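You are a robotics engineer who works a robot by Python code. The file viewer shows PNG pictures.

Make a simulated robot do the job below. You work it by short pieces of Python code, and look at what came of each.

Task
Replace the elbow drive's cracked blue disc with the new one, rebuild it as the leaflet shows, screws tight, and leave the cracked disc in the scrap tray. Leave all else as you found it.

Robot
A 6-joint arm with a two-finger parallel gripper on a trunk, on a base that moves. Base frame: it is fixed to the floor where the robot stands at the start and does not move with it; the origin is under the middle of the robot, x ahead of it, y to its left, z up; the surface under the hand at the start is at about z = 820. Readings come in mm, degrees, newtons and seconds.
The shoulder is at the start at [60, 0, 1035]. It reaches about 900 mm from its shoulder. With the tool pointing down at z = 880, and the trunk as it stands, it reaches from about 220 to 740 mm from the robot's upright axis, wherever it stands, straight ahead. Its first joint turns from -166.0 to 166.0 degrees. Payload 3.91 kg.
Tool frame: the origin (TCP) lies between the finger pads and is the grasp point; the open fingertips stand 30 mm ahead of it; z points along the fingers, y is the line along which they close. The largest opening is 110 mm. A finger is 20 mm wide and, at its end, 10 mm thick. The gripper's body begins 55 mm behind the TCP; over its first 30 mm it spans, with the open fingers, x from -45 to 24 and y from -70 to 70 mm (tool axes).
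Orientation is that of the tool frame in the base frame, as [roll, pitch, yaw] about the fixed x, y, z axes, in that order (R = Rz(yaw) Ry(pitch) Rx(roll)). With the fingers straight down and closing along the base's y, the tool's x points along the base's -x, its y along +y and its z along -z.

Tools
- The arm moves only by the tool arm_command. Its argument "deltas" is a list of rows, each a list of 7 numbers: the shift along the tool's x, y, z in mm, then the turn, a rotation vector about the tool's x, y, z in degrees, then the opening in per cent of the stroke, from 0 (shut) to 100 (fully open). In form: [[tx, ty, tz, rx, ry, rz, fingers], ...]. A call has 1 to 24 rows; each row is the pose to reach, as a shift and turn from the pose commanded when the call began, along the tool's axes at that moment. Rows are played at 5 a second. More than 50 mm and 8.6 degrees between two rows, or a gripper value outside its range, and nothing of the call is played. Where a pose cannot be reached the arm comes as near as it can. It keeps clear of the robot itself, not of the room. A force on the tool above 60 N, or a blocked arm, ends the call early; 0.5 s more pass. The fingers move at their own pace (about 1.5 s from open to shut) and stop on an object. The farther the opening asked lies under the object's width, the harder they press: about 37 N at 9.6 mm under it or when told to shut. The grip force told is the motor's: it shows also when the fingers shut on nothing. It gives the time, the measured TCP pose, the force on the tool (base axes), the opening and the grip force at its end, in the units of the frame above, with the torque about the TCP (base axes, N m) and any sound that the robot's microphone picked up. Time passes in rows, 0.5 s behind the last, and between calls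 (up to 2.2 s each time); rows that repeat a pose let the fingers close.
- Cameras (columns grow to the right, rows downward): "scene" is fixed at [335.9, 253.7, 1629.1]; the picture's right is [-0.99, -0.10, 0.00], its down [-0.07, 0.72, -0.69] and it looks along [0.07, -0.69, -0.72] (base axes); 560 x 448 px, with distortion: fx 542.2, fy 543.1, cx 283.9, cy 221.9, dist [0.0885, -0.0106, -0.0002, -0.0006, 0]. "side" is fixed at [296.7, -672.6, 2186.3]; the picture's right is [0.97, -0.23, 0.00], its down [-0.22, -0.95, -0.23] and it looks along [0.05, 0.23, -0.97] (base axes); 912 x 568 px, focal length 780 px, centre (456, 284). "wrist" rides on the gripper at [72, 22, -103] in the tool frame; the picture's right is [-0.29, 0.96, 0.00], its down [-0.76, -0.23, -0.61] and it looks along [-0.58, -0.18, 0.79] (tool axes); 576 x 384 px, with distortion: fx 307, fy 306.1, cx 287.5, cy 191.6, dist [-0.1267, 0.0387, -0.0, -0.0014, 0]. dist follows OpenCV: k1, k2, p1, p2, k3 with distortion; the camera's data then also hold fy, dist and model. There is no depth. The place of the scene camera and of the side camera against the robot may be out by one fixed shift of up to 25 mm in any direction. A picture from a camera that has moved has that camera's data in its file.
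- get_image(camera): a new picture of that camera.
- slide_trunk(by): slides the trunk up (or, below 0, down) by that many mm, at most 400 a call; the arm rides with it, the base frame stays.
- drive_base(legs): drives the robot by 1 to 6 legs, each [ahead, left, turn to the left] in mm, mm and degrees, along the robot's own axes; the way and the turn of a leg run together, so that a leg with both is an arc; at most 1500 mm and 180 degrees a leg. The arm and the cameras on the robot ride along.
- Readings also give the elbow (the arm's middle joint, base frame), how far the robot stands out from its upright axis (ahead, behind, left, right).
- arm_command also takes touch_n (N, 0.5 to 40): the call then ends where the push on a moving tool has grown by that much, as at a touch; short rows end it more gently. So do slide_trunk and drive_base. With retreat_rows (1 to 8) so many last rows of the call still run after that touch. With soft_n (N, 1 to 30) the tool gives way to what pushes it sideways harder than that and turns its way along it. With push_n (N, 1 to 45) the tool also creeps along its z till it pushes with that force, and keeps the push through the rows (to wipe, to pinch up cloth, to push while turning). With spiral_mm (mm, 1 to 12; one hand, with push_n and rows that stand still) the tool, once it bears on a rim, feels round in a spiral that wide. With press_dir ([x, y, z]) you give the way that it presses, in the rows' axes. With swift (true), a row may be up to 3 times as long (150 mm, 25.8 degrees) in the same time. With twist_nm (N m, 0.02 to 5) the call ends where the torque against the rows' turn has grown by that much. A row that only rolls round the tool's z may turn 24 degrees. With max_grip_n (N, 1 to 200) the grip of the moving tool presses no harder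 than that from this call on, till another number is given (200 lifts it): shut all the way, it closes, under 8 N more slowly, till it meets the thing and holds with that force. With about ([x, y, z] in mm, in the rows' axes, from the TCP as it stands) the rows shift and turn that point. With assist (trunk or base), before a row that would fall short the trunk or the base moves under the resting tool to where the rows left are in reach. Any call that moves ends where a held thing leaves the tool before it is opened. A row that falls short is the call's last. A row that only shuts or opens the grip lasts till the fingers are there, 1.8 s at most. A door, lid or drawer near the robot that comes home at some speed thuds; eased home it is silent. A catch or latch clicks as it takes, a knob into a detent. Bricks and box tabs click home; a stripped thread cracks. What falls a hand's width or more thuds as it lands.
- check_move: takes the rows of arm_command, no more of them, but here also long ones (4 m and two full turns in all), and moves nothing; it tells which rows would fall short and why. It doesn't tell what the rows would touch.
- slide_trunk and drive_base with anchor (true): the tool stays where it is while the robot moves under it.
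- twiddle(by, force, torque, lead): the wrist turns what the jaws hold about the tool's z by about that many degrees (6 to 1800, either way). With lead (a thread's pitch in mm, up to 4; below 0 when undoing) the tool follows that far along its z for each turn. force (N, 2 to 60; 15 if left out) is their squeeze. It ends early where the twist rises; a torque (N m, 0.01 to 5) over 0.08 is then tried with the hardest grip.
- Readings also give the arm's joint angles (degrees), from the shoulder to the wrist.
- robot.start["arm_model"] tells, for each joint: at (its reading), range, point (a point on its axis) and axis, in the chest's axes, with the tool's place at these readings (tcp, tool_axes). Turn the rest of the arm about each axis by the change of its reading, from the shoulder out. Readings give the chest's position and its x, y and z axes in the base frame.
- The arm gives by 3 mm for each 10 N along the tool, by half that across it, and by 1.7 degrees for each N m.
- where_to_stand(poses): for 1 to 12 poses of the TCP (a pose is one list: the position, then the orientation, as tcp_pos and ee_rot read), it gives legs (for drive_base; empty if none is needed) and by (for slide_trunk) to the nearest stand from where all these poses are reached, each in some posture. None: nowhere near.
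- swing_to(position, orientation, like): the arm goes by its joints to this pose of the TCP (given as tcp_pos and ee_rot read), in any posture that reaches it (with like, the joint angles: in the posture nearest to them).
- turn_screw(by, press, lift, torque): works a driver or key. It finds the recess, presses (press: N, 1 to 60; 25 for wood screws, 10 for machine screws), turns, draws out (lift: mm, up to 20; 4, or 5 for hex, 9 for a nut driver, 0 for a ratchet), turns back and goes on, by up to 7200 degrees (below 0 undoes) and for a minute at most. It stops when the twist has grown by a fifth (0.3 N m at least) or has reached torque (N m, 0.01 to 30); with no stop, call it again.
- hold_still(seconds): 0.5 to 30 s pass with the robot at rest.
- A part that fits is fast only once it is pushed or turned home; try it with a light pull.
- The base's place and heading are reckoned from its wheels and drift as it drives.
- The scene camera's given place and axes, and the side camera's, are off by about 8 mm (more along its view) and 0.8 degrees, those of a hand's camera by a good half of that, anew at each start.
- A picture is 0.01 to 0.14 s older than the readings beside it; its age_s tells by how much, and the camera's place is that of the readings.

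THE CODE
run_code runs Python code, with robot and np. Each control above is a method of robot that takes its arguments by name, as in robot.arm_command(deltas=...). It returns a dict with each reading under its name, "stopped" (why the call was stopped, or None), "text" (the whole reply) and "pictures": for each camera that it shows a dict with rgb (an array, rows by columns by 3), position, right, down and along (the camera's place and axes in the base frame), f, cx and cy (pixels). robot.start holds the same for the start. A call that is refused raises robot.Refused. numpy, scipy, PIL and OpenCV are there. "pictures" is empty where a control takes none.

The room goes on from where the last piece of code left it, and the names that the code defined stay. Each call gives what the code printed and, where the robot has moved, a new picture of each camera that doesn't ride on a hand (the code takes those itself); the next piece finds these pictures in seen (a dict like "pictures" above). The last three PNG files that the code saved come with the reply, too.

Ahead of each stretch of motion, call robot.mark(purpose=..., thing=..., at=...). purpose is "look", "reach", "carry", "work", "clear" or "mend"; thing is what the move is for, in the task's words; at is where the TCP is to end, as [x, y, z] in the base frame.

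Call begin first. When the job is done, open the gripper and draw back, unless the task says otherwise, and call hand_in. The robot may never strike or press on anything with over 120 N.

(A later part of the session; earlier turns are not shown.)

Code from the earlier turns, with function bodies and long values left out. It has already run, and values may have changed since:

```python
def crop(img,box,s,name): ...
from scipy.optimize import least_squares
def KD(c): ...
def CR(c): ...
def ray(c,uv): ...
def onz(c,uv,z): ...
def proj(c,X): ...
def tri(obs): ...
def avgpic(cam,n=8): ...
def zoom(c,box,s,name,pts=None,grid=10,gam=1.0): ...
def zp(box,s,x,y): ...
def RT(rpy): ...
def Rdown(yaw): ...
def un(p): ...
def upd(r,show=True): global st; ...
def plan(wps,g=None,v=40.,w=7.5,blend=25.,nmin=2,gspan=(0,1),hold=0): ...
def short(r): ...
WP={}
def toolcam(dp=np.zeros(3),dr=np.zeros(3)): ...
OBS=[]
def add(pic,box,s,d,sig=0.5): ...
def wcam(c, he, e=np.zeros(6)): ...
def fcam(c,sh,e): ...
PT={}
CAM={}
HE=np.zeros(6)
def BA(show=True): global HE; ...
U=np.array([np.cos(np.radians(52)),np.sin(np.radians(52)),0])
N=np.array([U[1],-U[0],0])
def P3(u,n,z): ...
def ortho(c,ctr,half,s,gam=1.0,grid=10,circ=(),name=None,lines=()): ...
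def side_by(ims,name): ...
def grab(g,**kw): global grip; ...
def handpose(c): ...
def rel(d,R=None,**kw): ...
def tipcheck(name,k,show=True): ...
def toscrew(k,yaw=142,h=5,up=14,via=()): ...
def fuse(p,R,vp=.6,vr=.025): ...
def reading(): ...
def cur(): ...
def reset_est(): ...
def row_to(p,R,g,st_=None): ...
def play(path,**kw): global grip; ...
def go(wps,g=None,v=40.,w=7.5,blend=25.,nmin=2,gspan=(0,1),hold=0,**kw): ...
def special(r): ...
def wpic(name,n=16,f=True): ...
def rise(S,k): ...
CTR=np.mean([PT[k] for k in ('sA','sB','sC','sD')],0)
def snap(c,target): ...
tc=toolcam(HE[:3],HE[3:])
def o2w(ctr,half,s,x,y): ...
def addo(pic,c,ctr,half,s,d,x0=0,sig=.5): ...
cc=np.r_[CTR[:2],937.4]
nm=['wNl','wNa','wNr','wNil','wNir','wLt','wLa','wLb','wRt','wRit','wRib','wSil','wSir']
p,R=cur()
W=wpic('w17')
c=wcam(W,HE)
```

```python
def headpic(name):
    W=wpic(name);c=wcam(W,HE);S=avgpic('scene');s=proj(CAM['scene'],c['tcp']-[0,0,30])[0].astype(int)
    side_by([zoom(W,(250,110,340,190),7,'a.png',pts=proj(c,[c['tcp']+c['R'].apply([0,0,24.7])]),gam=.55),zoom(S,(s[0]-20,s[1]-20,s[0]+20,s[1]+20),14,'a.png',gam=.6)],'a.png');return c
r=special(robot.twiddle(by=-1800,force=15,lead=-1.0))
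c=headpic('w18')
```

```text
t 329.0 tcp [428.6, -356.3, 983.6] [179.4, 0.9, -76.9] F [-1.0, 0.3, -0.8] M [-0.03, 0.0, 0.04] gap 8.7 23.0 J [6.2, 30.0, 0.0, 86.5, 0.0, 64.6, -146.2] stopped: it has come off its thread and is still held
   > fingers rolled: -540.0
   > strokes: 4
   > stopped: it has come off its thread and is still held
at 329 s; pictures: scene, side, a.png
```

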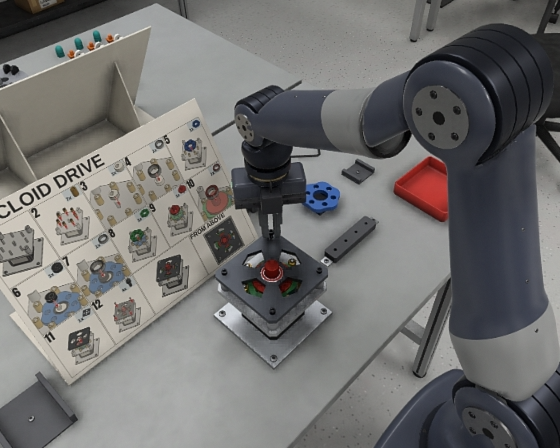

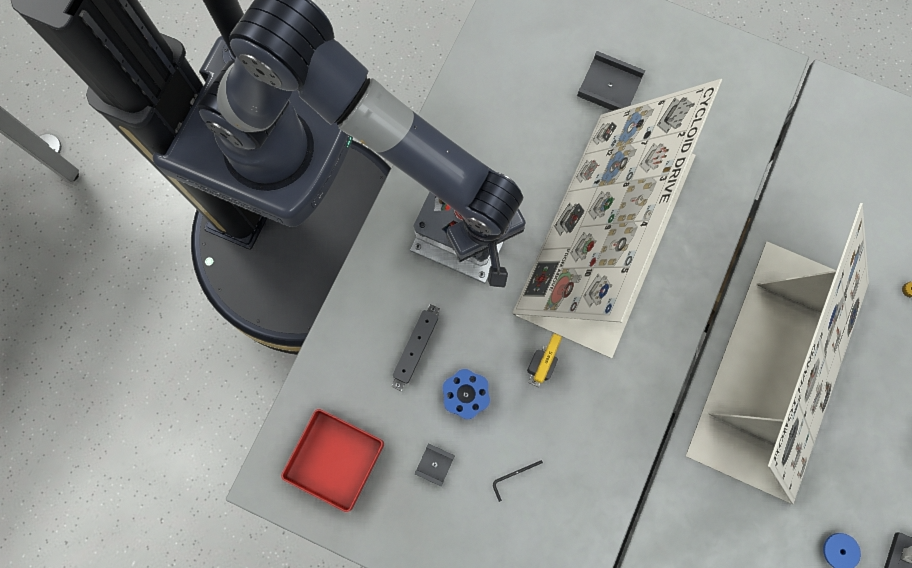

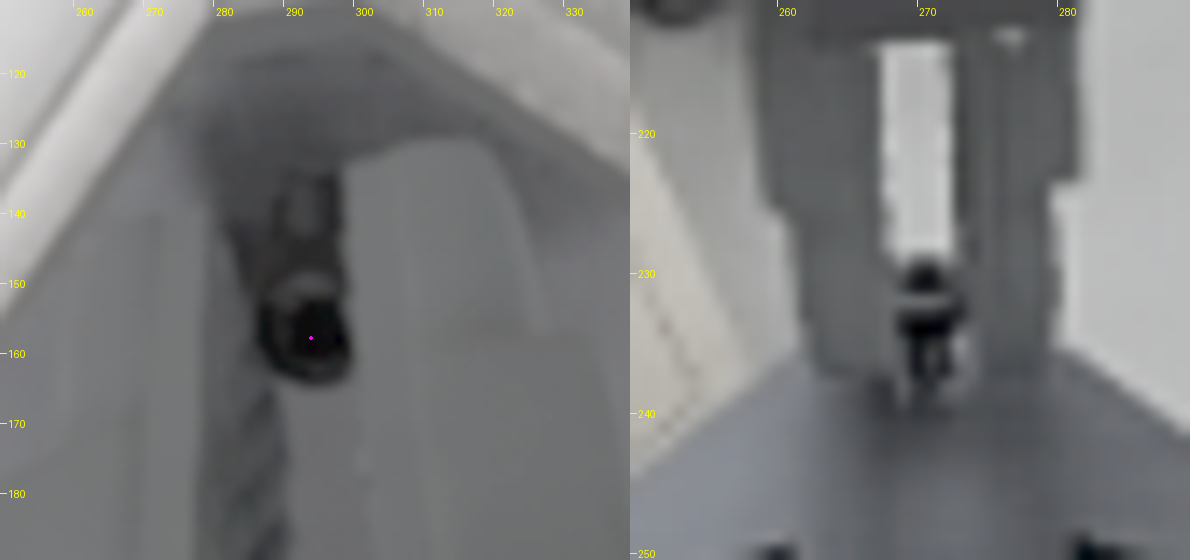

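```python
grip=3.
OUT={'sC':cur()}
def torack(k,yaw=-150,zt=1002,via=None):
    p,R=cur();q=PT[k].copy();q[2]=884
    robot.mark(purpose='carry',thing='cover screw to the rack',at=[float(q[0]),float(q[1]),868])
    wp=[(np.r_[p[:2],zt],None)]+(via or [])+[(np.r_[q[:2],975],Rdown(yaw+12)),(q+[0,0,15],Rdown(yaw)),(q,None)]
    return go(wp,v=38,blend=10)
torack('rack1')
W=wpic('w19');c=wcam(W,HE);S=avgpic('scene');s=proj(CAM['scene'],PT['rack1'])[0].astype(int)
side_by([zoom(W,(255,95,335,175),8,'a.png',pts=proj(c,[c['tcp']+c['R'].apply([0,0,24.7]),c['tcp']+c['R'].apply([0,0,43]),PT['rack1']]),gam=.5),zoom(S,(s[0]-20,s[1]-25,s[0]+20,s[1]+15),14,'a.png',gam=.6,pts=proj(CAM['scene'],[PT['rack1']]))],'a.png')
zoom(W,(0,0,576,280),2.5,'b.png',grid=20,pts=proj(c,[PT[k] for k in ('rack1','rack2','rack3','rack4','rackbolt')]),gam=.7)
```

```text
t 332.2 tcp [317.1, -430.8, 883.6] [179.8, -0.3, -149.9] F [0.6, 1.1, -0.3] M [-0.05, 0.02, -0.03] gap 8.7 22.5 J [24.0, 38.4, 0.0, 94.2, -0.3, 47.5, -90.8] stopped: None
   > joints allow a turn about the tool's z of: [260.0, -80.0]
   reading-aim [ 1.16 -0.65 -0.4 ] [0.02 0.36 0.1 ]
at 332 s; pictures: scene, side, a.png, b.png
```

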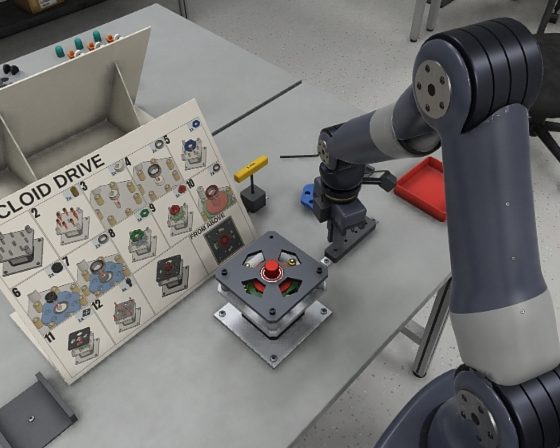

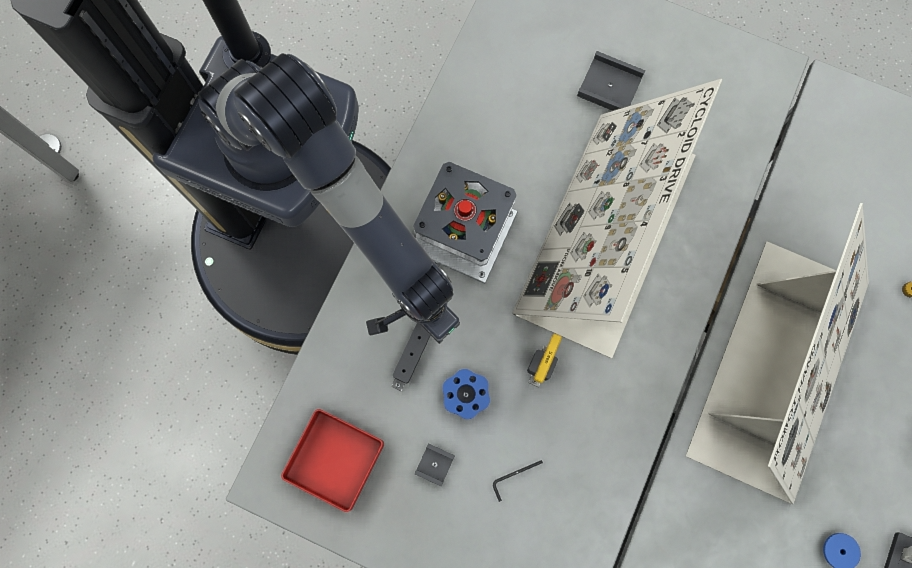

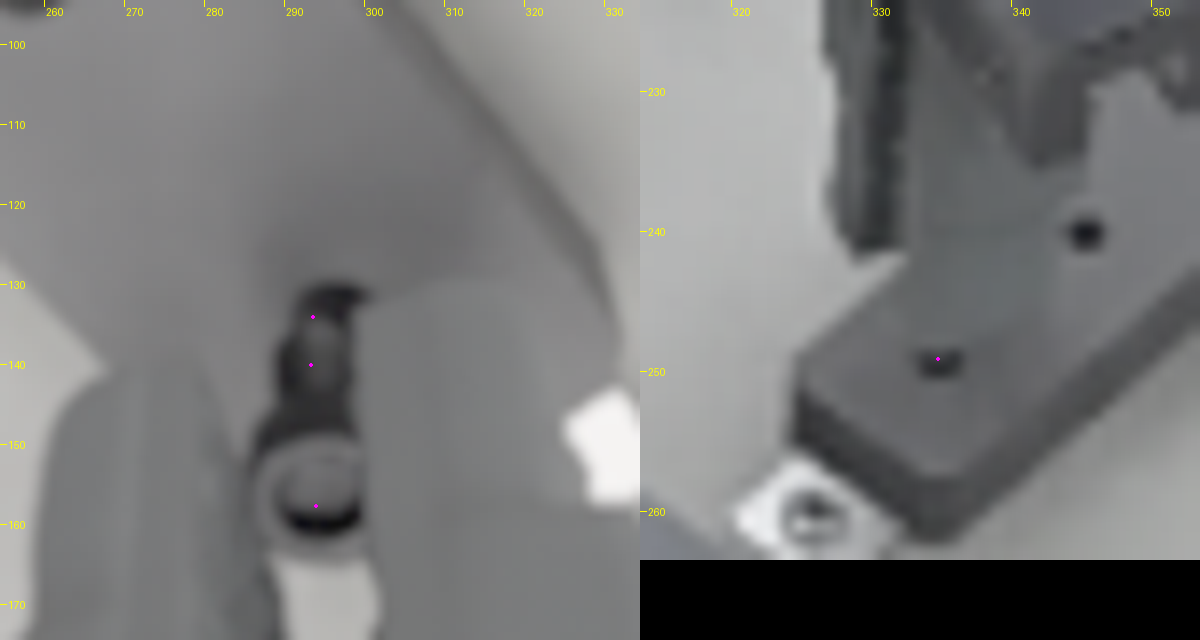

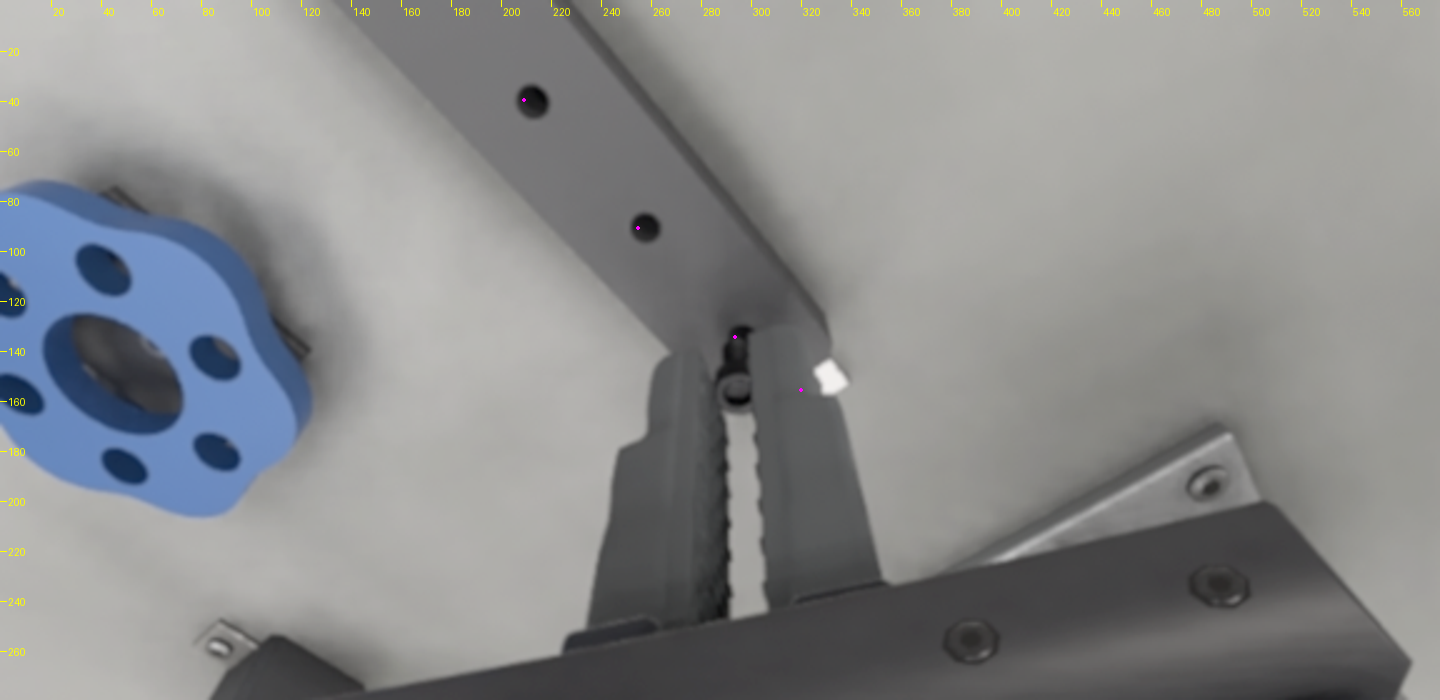

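```python
def blob(img,uv,r=9,dark=True):
    u,v=np.round(uv).astype(int);g=img[max(v-r,0):v+r+1,max(u-r,0):u+r+1].astype(float).mean(2)
    if not dark: g=255-g
    bg=np.median(np.r_[g[0],g[-1],g[:,0],g[:,-1]]);lo=np.percentile(g,3);th=(bg+lo)/2
    w=np.clip((th-g)/(bg-lo)*4+.5,0,1)
    Y,X=np.indices(g.shape);return np.array([(w*X).sum()/w.sum()+max(u-r,0),(w*Y).sum()/w.sum()+max(v-r,0)])
def locate(W,obs,sp=1.2,sr=.15,show=True):
    X=np.array([PT[k] if isinstance(k,str) else k for k,_ in obs]);uv=np.array([u for _,u in obs])
    f=lambda e:np.r_[(proj(wcam(W,HE,e),X)-uv).ravel()/.5,e[:3]/sp,e[3:]/sr]
    s=least_squares(f,np.zeros(6));c=wcam(W,HE,s.x)
    if show: print('pose fix',s.x,'res',(proj(c,X)-uv).ravel())
    return c
ob=[(k,blob(W['rgb'],blob(W['rgb'],proj(c,PT[k])[0],11),10)) for k in ('rack2','rack3')];print(ob)
for k,uv in ob: OBS.append(('w19',k,tuple(uv),.4))
add('w19',(0,0),2.5,dict(footD=(1208,483),h4=(215,357),h5=(217,452),h6=(124,466),h3=(104,269)),.5)
BA(False);c=CAM['w19'];print(HE,c['tcp'],W['tcp'],handpose(W)[0],PT['rack1'],proj(c,PT['rack1']))
tc=toolcam(HE[:3],HE[3:]);STIP=onz(tc,(294,139.7),43);print(STIP,onz(tc,(294.3,157),24.7))
d=PT['rack1']-(c['tcp']+c['R'].apply(STIP));print(d)
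```

```text
[('rack2', array([257.85,  90.62])), ('rack3', array([212.77,  40.13]))]
[ 2.62 -2.56 -0.28 -0.09 -0.07  0.16] [ 316.46 -431.18  883.67] [ 317.1 -430.8  883.6] [ 315.7  -430.04  883.35] [ 315.85 -429.63  833.38] [[295.96 133.94]]
[ 0.17  0.35 43.  ] [ 0.42  0.23 24.7 ]
[-0.07  1.26 -7.3 ]
at 332 s; pictures: none, as the robot has not moved
```

```python
p,R=cur();q=p+np.r_[d[:2],0]
r=go([(q+[0,0,-2],None),(np.r_[q[:2],863],None)],v=4,blend=1,touch_n=3)
```

```text
t 334.2 tcp [314.6, -430.3, 868.0] [180.0, 0.3, -149.8] F [-1.0, 1.3, 0.9] M [0.06, 0.04, -0.02] gap 8.7 22.8 J [24.2, 40.3, 0.0, 94.8, 0.2, 44.9, -91.5] stopped: stopped in row 8: the force on the tool changed by as much as was asked; the commanded pose now lies on the row's line, as far along as the tool got
   > joints allow a turn about the tool's z of: [260.0, -80.0]
   > stopped in row 8: the force on the tool changed by as much as was asked; the commanded pose now lies on the row's line, as far along as the tool got
at 334 s; pictures: scene, side
```

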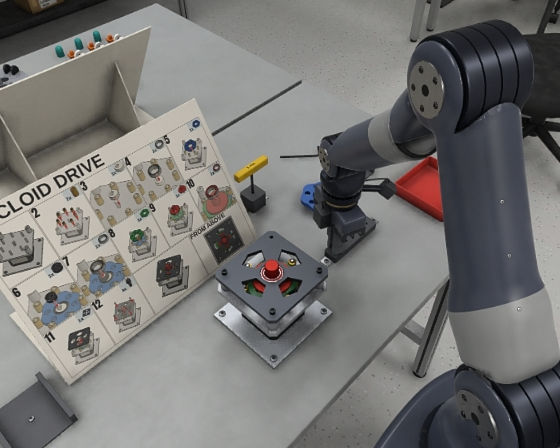

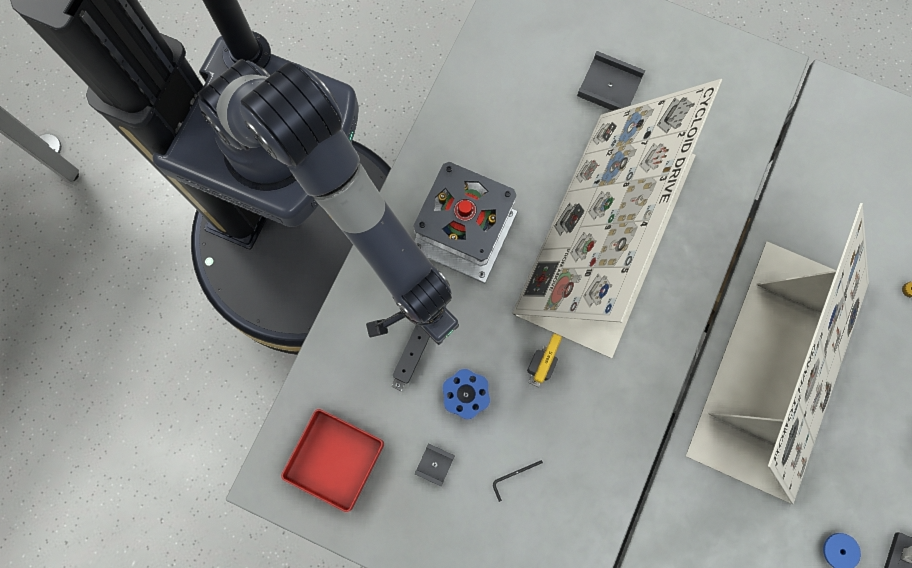

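```python
RACK={'rack1':cur()}
def toscrewhead(k,yaw=142,via=None):
    p,R=cur()
    robot.mark(purpose='clear',thing='cover screw in the rack',at=[float(p[0]),float(p[1]),900]);grab(19)
    q=PT[k].copy();robot.mark(purpose='reach',thing='cover screw '+k[1],at=[float(q[0]),float(q[1]),973])
    y0=R.as_euler('xyz',degrees=True)[2]
    wp=[(p+[0,0,25],None),(P3(-110,un(p)[1],995),Rdown(y0-28))]+(via or [])+[(np.r_[q[:2],1003],Rdown(yaw)),(np.r_[q[:2],985],None)]
    go(wp,v=38,blend=10)
def lookhead(name,k,ztop=945.2):
    W=wpic(name);c=wcam(W,HE);t=np.r_[PT[k][:2],ztop]
    ortho(c,t,15,16,gam=.5,grid=5,circ=[(0,0,5),(0,0,2.7)],name='a.png');print('hand',c['tcp'],'est',cur()[0]);return c,t
toscrewhead('sD')
c,t=lookhead('w20','sD')
zoom(WP['w20'],(0,0,576,280),2.5,'b.png',grid=20,gam=.7)
```

```text
t 334.9 tcp [314.5, -430.0, 867.8] [180.0, 0.2, -149.8] F [0.0, -0.2, -0.3] M [0.0, -0.03, 0.0] gap 20.3 0.0 J [24.2, 40.3, 0.0, 94.9, 0.2, 44.9, -91.4] stopped: None
   > mean force: [-0.33, -0.01, 0.3]
   > joints allow a turn about the tool's z of: [260.0, -80.0]
t 338.0 tcp [346.8, -288.0, 983.3] [-179.6, 0.1, 141.8] F [0.1, 0.5, -0.4] M [0.01, -0.03, 0.0] gap 20.3 0.0 J [7.3, 14.9, 0.0, 107.5, -0.4, 57.3, -6.0] stopped: None
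   > joints allow a turn about the tool's z of: [170.0, -160.0]
   reading-aim [ 2.38  1.63 -1.7 ] [-0.38  0.17 -0.2 ]
hand [ 346.61 -288.69  983.33] est [ 346.07 -288.91  984.19]
at 338 s; pictures: scene, side, a.png, b.png
```

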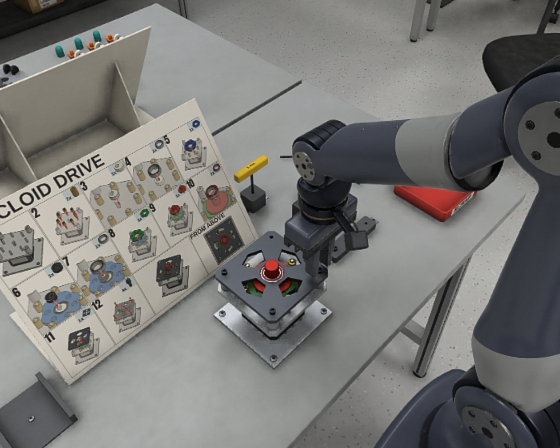

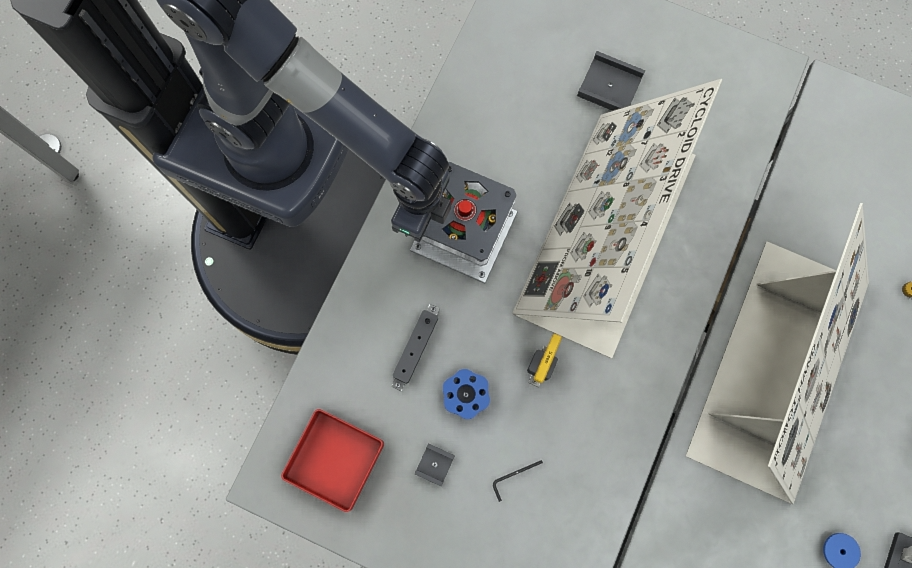

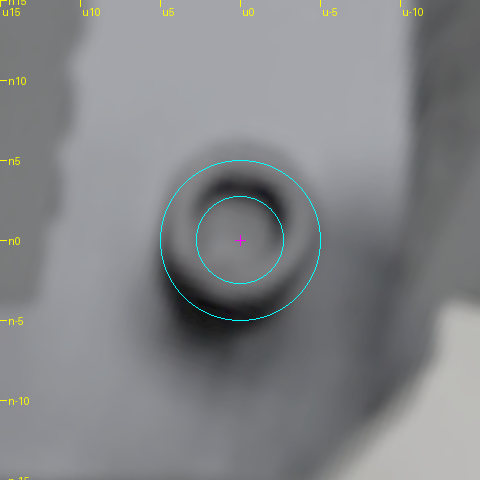

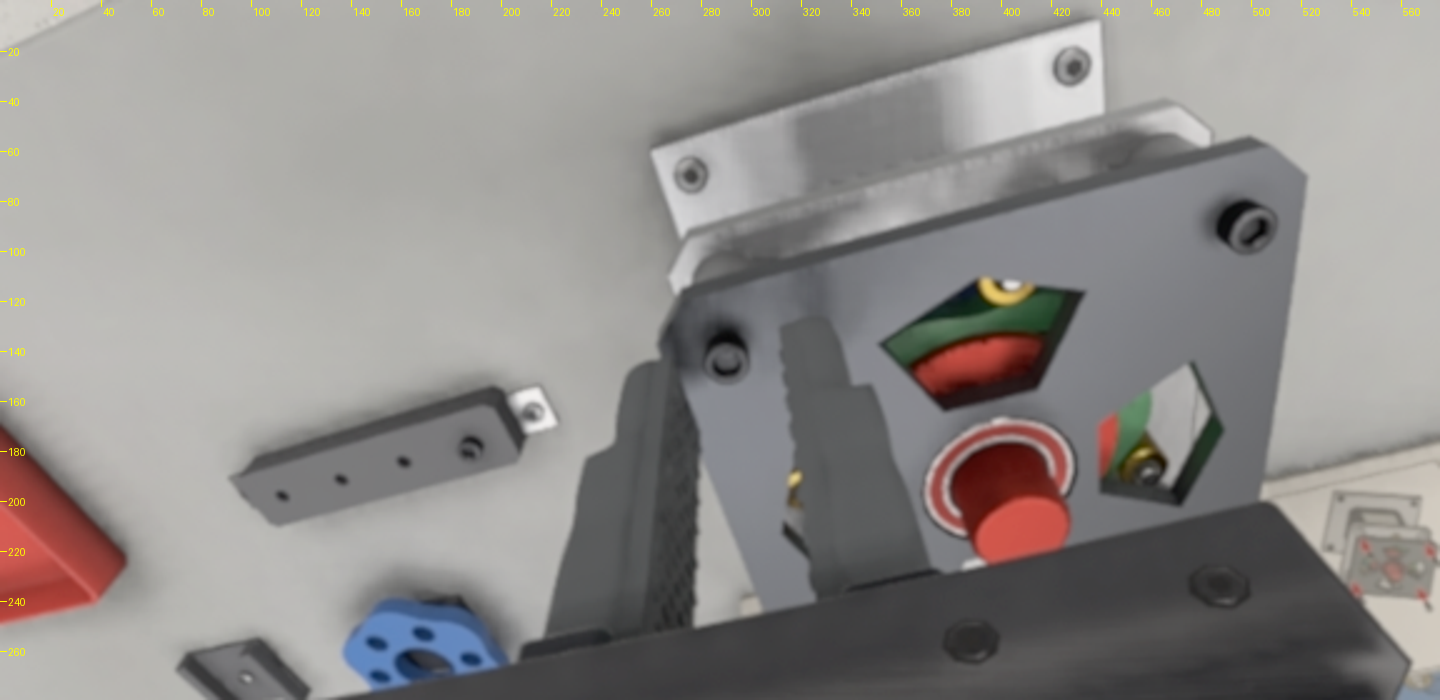

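```python
add('w20',(0,0),2.5,dict(footD=(691,174),footA=(1072,66),rack2=(404,461),rack3=(341,479),rack4=(282,496),rackbolt=(532,411),wSil=(1039,389),wSir=(944,411),wLb=(1193,361),wLa=(1225,429),wLt=(1182,507)),.5)
def spinout(c,t,du,dn,yaw=142):
    q=snap(c,t+du*U+dn*N)
    go([(np.r_[q[:2],977],Rdown(yaw)),(np.r_[q[:2],973.0+0.5*(cur()[0][2]-c['tcp'][2])],None)],v=8,blend=2)
    robot.mark(purpose='work',thing='cover screw (spin out)',at=[float(q[0]),float(q[1]),983])
    for i in range(2):
        r=special(robot.twiddle(by=-1800,force=15,lead=-1.0))
        if r['stopped']: break
    return r
r=spinout(c,t,0,0.8)
c=headpic('w21')
```

```text
t 339.1 tcp [344.8, -290.4, 973.0] [-179.9, -0.2, 141.9] F [-0.1, 0.8, -0.5] M [0.03, -0.01, 0.04] gap 20.3 0.1 J [7.8, 16.4, 0.0, 108.0, 0.0, 55.8, -6.7] stopped: None
   > joints allow a turn about the tool's z of: [180.0, -160.0]
   reading-aim [ 0.28 -0.16 -0.43] [ 0.04  0.22 -0.1 ]
t 407.0 tcp [344.4, -288.9, 974.7] [179.6, 0.1, -77.8] F [1.0, 0.8, 0.5] M [0.01, -0.05, 0.01] gap 16.8 0.1 J [7.9, 15.9, 0.0, 108.0, -0.3, 56.4, -146.9] stopped: None
   > mean force: [0.61, -0.02, 0.13]
   > fingers rolled: -1040.0
   > strokes: 7
t 457.1 tcp [343.8, -291.4, 984.4] [179.2, 0.0, -77.4] F [-0.7, 0.0, -0.4] M [-0.02, 0.0, 0.03] gap 8.5 19.9 J [7.8, 15.1, 0.0, 107.1, -0.7, 58.1, -147.0] stopped: it has come off its thread and is still held
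   > fingers rolled: -720.0
   > strokes: 5
   > stopped: it has come off its thread and is still held
at 457 s; pictures: scene, side, a.png
```

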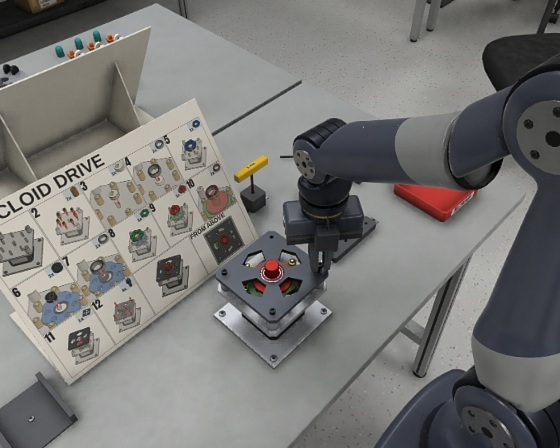

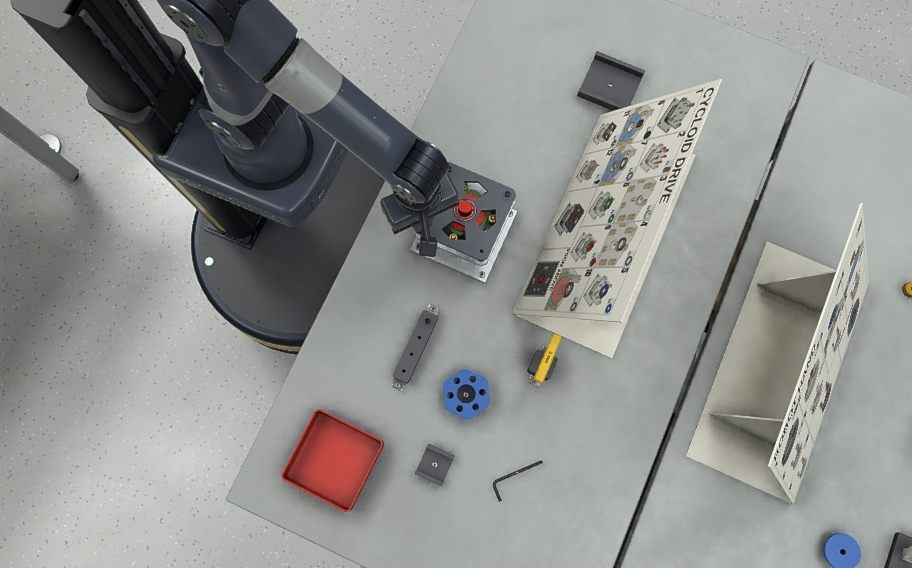

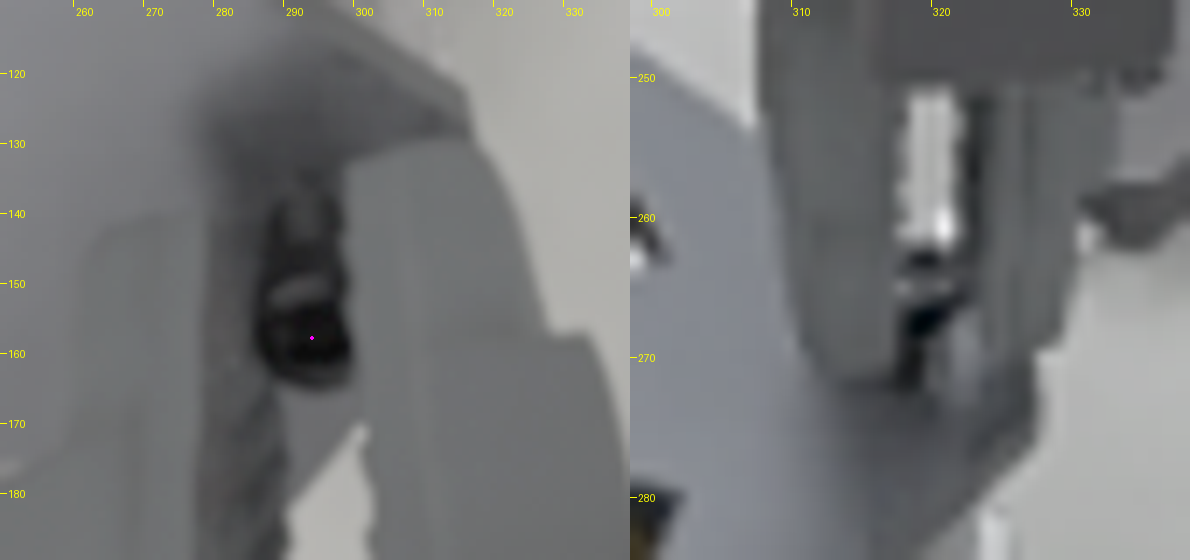

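```python
grip=3.;OUT['sD']=cur()
def racklook(name,k,others):
    W=wpic(name);c=wcam(W,HE)
    ob=[(o,blob(W['rgb'],blob(W['rgb'],proj(c,PT[o])[0],11),10)) if isinstance(o,str) else o for o in others]
    c=locate(W,ob) if ob else c
    zoom(W,(255,95,335,175),8,'a.png',pts=proj(c,[c['tcp']+c['R'].apply([0,0,24.7]),c['tcp']+c['R'].apply([0,0,43]),PT[k]]),gam=.5)
    zoom(W,(100,0,476,280),2.5,'b.png',grid=20,pts=proj(c,[PT[k] for k in ('rack1','rack2','rack3','rack4','rackbolt','rackbolt2')]),gam=.7)
    d=PT[k]-(c['tcp']+c['R'].apply(STIP));print('hole - tip',d);return c,d
torack('rack2')
c,d=racklook('w22','rack2',['rack3','rack4'])
```

```text
t 460.1 tcp [296.2, -453.3, 881.4] [-179.9, 0.0, -149.9] F [-0.6, 0.8, -0.2] M [0.0, 0.02, 0.02] gap 8.5 19.8 J [27.8, 39.7, 0.0, 92.3, 0.2, 47.8, -94.9] stopped: None
   > joints allow a turn about the tool's z of: [260.0, -70.0]
   reading-aim [-0.1   1.17 -2.6 ] [-0.09 -0.05  0.1 ]
pose fix [-0.07 -0.61  0.56 -0.01  0.   -0.  ] res [ 0.04  0.22 -0.08 -0.19]
hole - tip [ 0.02 -1.22 -4.8 ]
at 460 s; pictures: scene, side, a.png, b.png
```

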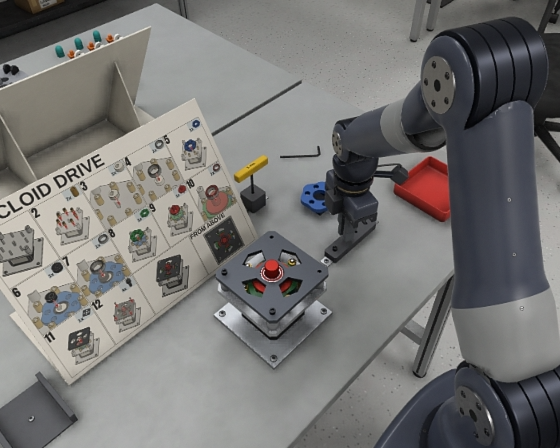

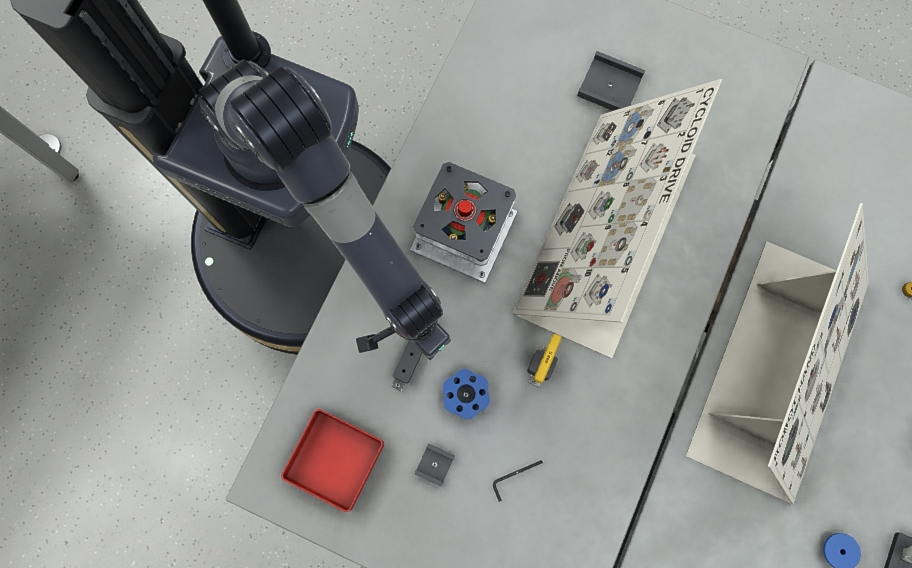

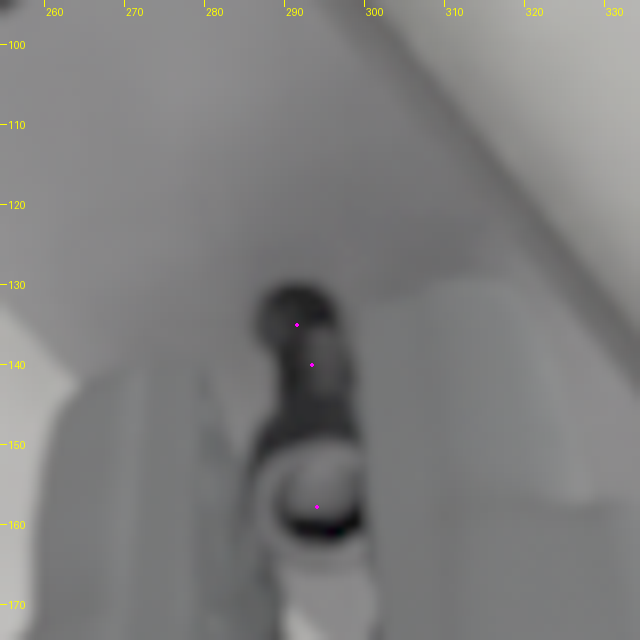

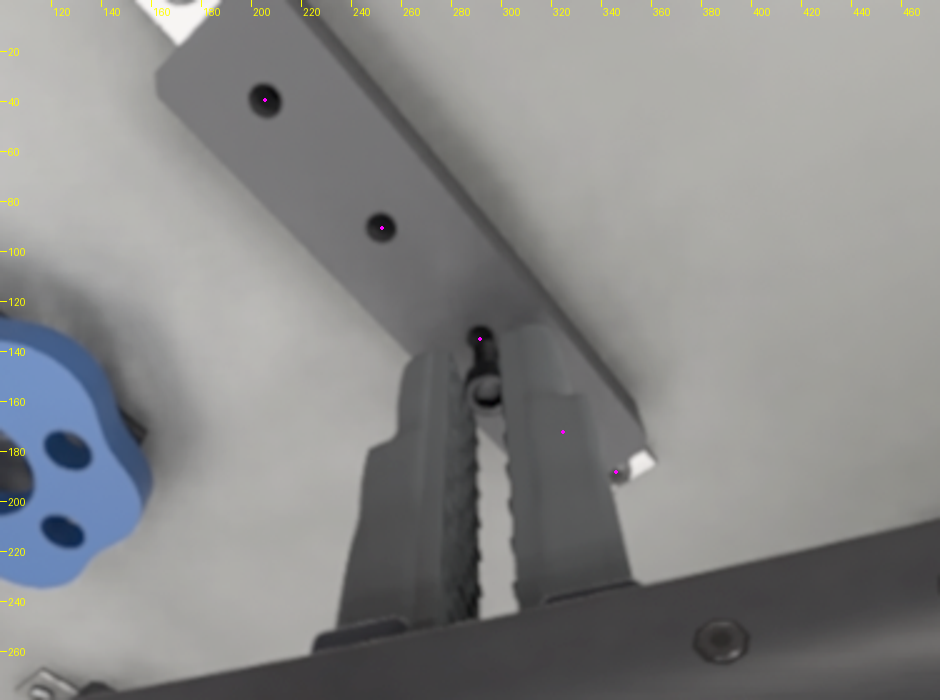

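```python
def intorack(k,d):
    p,R=cur();q=p+np.r_[d[:2],0]
    r=go([(q+[0,0,-1.5],None),(np.r_[q[:2],863],None)],v=4,blend=1,touch_n=3)
    RACK[k]=cur();return r['tcp_pos'][2]<871
if intorack('rack2',d):
    toscrewhead('sA',via=[(P3(-30,455,1003),Rdown(160))])
    c,t=lookhead('w23','sA',946)
    zoom(WP['w23'],(0,0,576,280),2.5,'b.png',grid=20,gam=.7)
```

```text
t 461.3 tcp [297.8, -453.7, 881.4] [-179.9, 0.2, -149.9] F [-0.2, 1.1, -0.7] M [0.05, 0.02, 0.0] gap 8.6 20.0 J [27.8, 40.0, 0.0, 92.0, 0.2, 47.9, -95.0] stopped: stopped in row 4: the force on the tool changed by as much as was asked; the commanded pose now lies on the row's line, as far along as the tool got
   > joints allow a turn about the tool's z of: [260.0, -70.0]
   > stopped in row 4: the force on the tool changed by as much as was asked; the commanded pose now lies on the row's line, as far along as the tool got
at 461 s; pictures: scene, side
```

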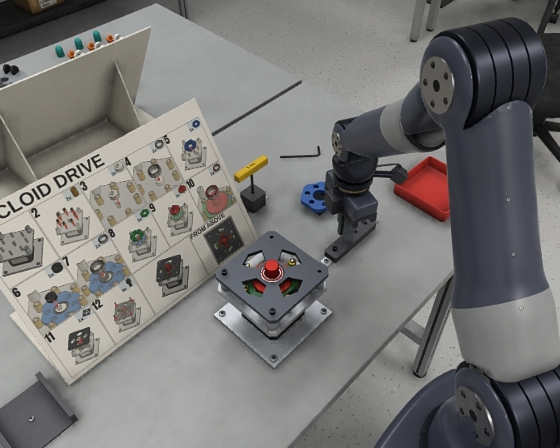

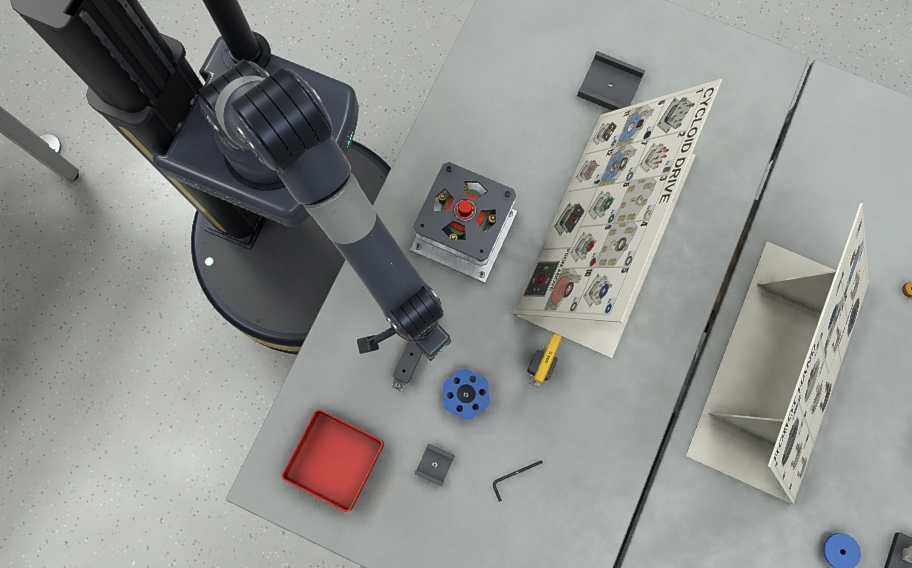

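```python
c,d=racklook('w24','rack2',['rack3','rack4'])
print(c['tcp'],WP['w24']['tcp'],handpose(WP['w24'])[0])
side_by([zoom(WP[k],(275,115,315,170),14,'a.png',gam=.5,grid=5) for k in ('w19','w22','w24')],'a.png')
```

```text
pose fix [-1.22 -0.51 -0.21 -0.    0.01 -0.01] res [-0.01 -0.01 -0.02 -0.09]
hole - tip [-0.55  0.25 -4.26]
[ 296.97 -454.96  880.81] [ 297.8 -453.7  881.4] [ 298.57 -455.19  880.65]
at 461 s; pictures: b.png, a.png
```

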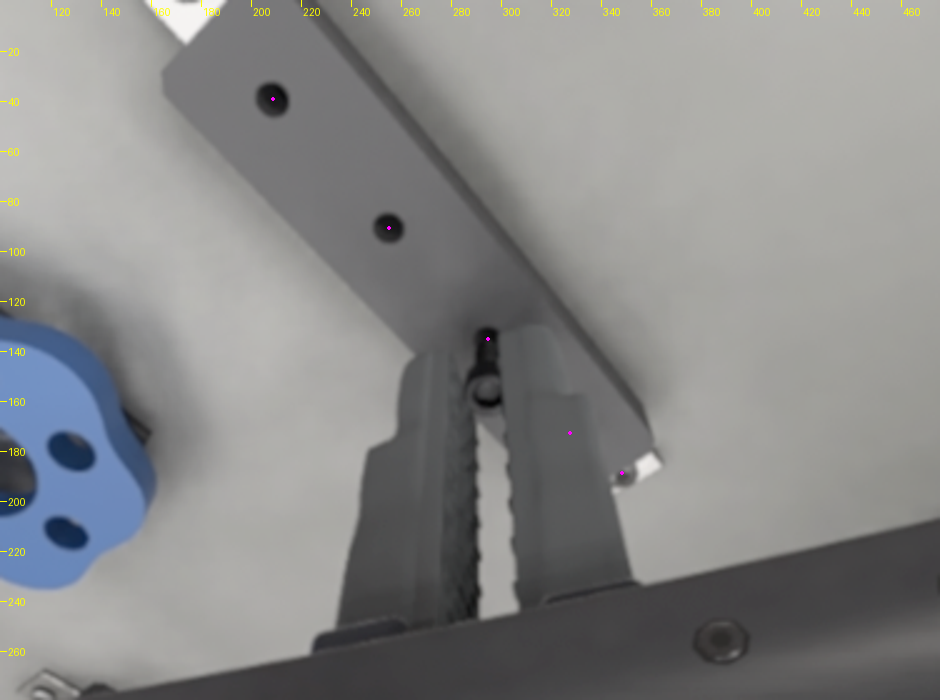

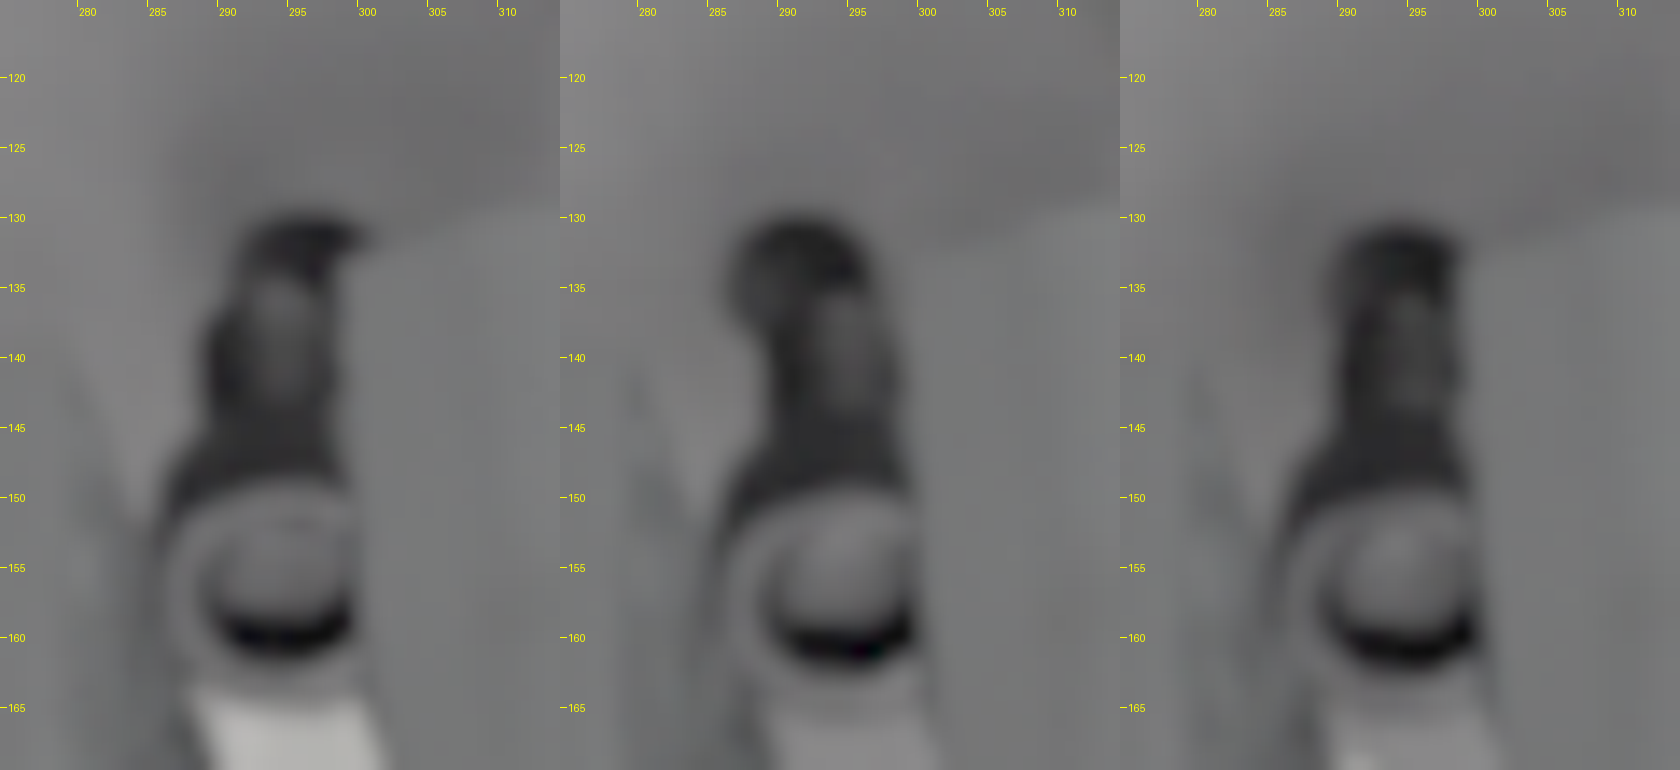

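```python
d=cur()[1].apply([0.8,0.1,0])
if intorack('rack2',d):
    toscrewhead('sA',via=[(P3(-30,455,1003),Rdown(160))])
    c,t=lookhead('w23','sA',946)
    zoom(WP['w23'],(0,0,576,280),2.5,'b.png',grid=20,gam=.7)
```

```text
t 462.3 tcp [297.3, -454.1, 881.1] [-179.8, 0.2, -149.9] F [0.2, 0.0, 1.1] M [-0.02, -0.03, 0.01] gap 8.6 19.6 J [27.9, 40.1, 0.0, 92.0, 0.2, 47.8, -95.1] stopped: stopped in row 3: the force on the tool changed by as much as was asked; the commanded pose now lies on the row's line, as far along as the tool got
   > joints allow a turn about the tool's z of: [260.0, -70.0]
   > stopped in row 3: the force on the tool changed by as much as was asked; the commanded pose now lies on the row's line, as far along as the tool got
at 462 s; pictures: scene, side
```

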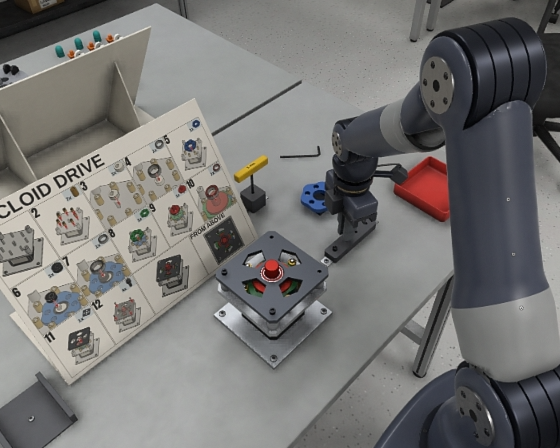

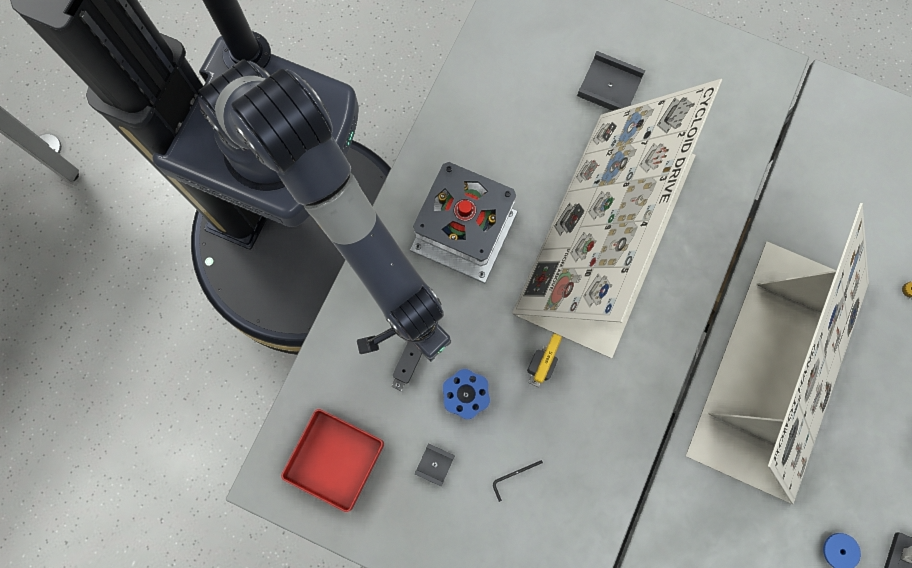

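```python
c,d=racklook('w25','rack2',['rack3','rack4'])
print(c['tcp'],WP['w25']['tcp'],handpose(WP['w25'])[0],proj(c,PT['rack2']),proj(tc,[[0,0,47.5],[0,0,25.5],[0,0,31.5]]))
W=wpic('w25',48,False)
def enh(W,box,s,lo=0,hi=70):
    g=W['rgb'].astype(float);g=np.clip((g-lo)/(hi-lo),0,1)**.8*255;return zoom(g.astype(np.uint8),box,s,'a.png',grid=5)
side_by([enh(WP[k],(275,115,315,170),14) for k in ('w19','w22','w25')],'a.png')
S=avgpic('scene');s=proj(CAM['scene'],PT['rack2'])[0].astype(int)
zoom(S,(s[0]-25,s[1]-20,s[0]+20,s[1]+20),16,'b.png',gam=.6,pts=proj(CAM['scene'],[PT['rack2'],PT['rack1']]))
```

```text
pose fix [ 0.02 -1.08  0.37 -0.01  0.    0.  ] res [-0.05  0.13 -0.04 -0.12]
hole - tip [-0.41  0.95 -3.62]
[ 296.84 -455.61  880.17] [ 297.3 -454.1  881.1] [ 296.34 -454.96  878.51] [[295.77 136.26]] [[293.32 136.27]
 [294.05 156.98]
 [293.84 150.85]]
at 462 s; pictures: a.png, b.png
```

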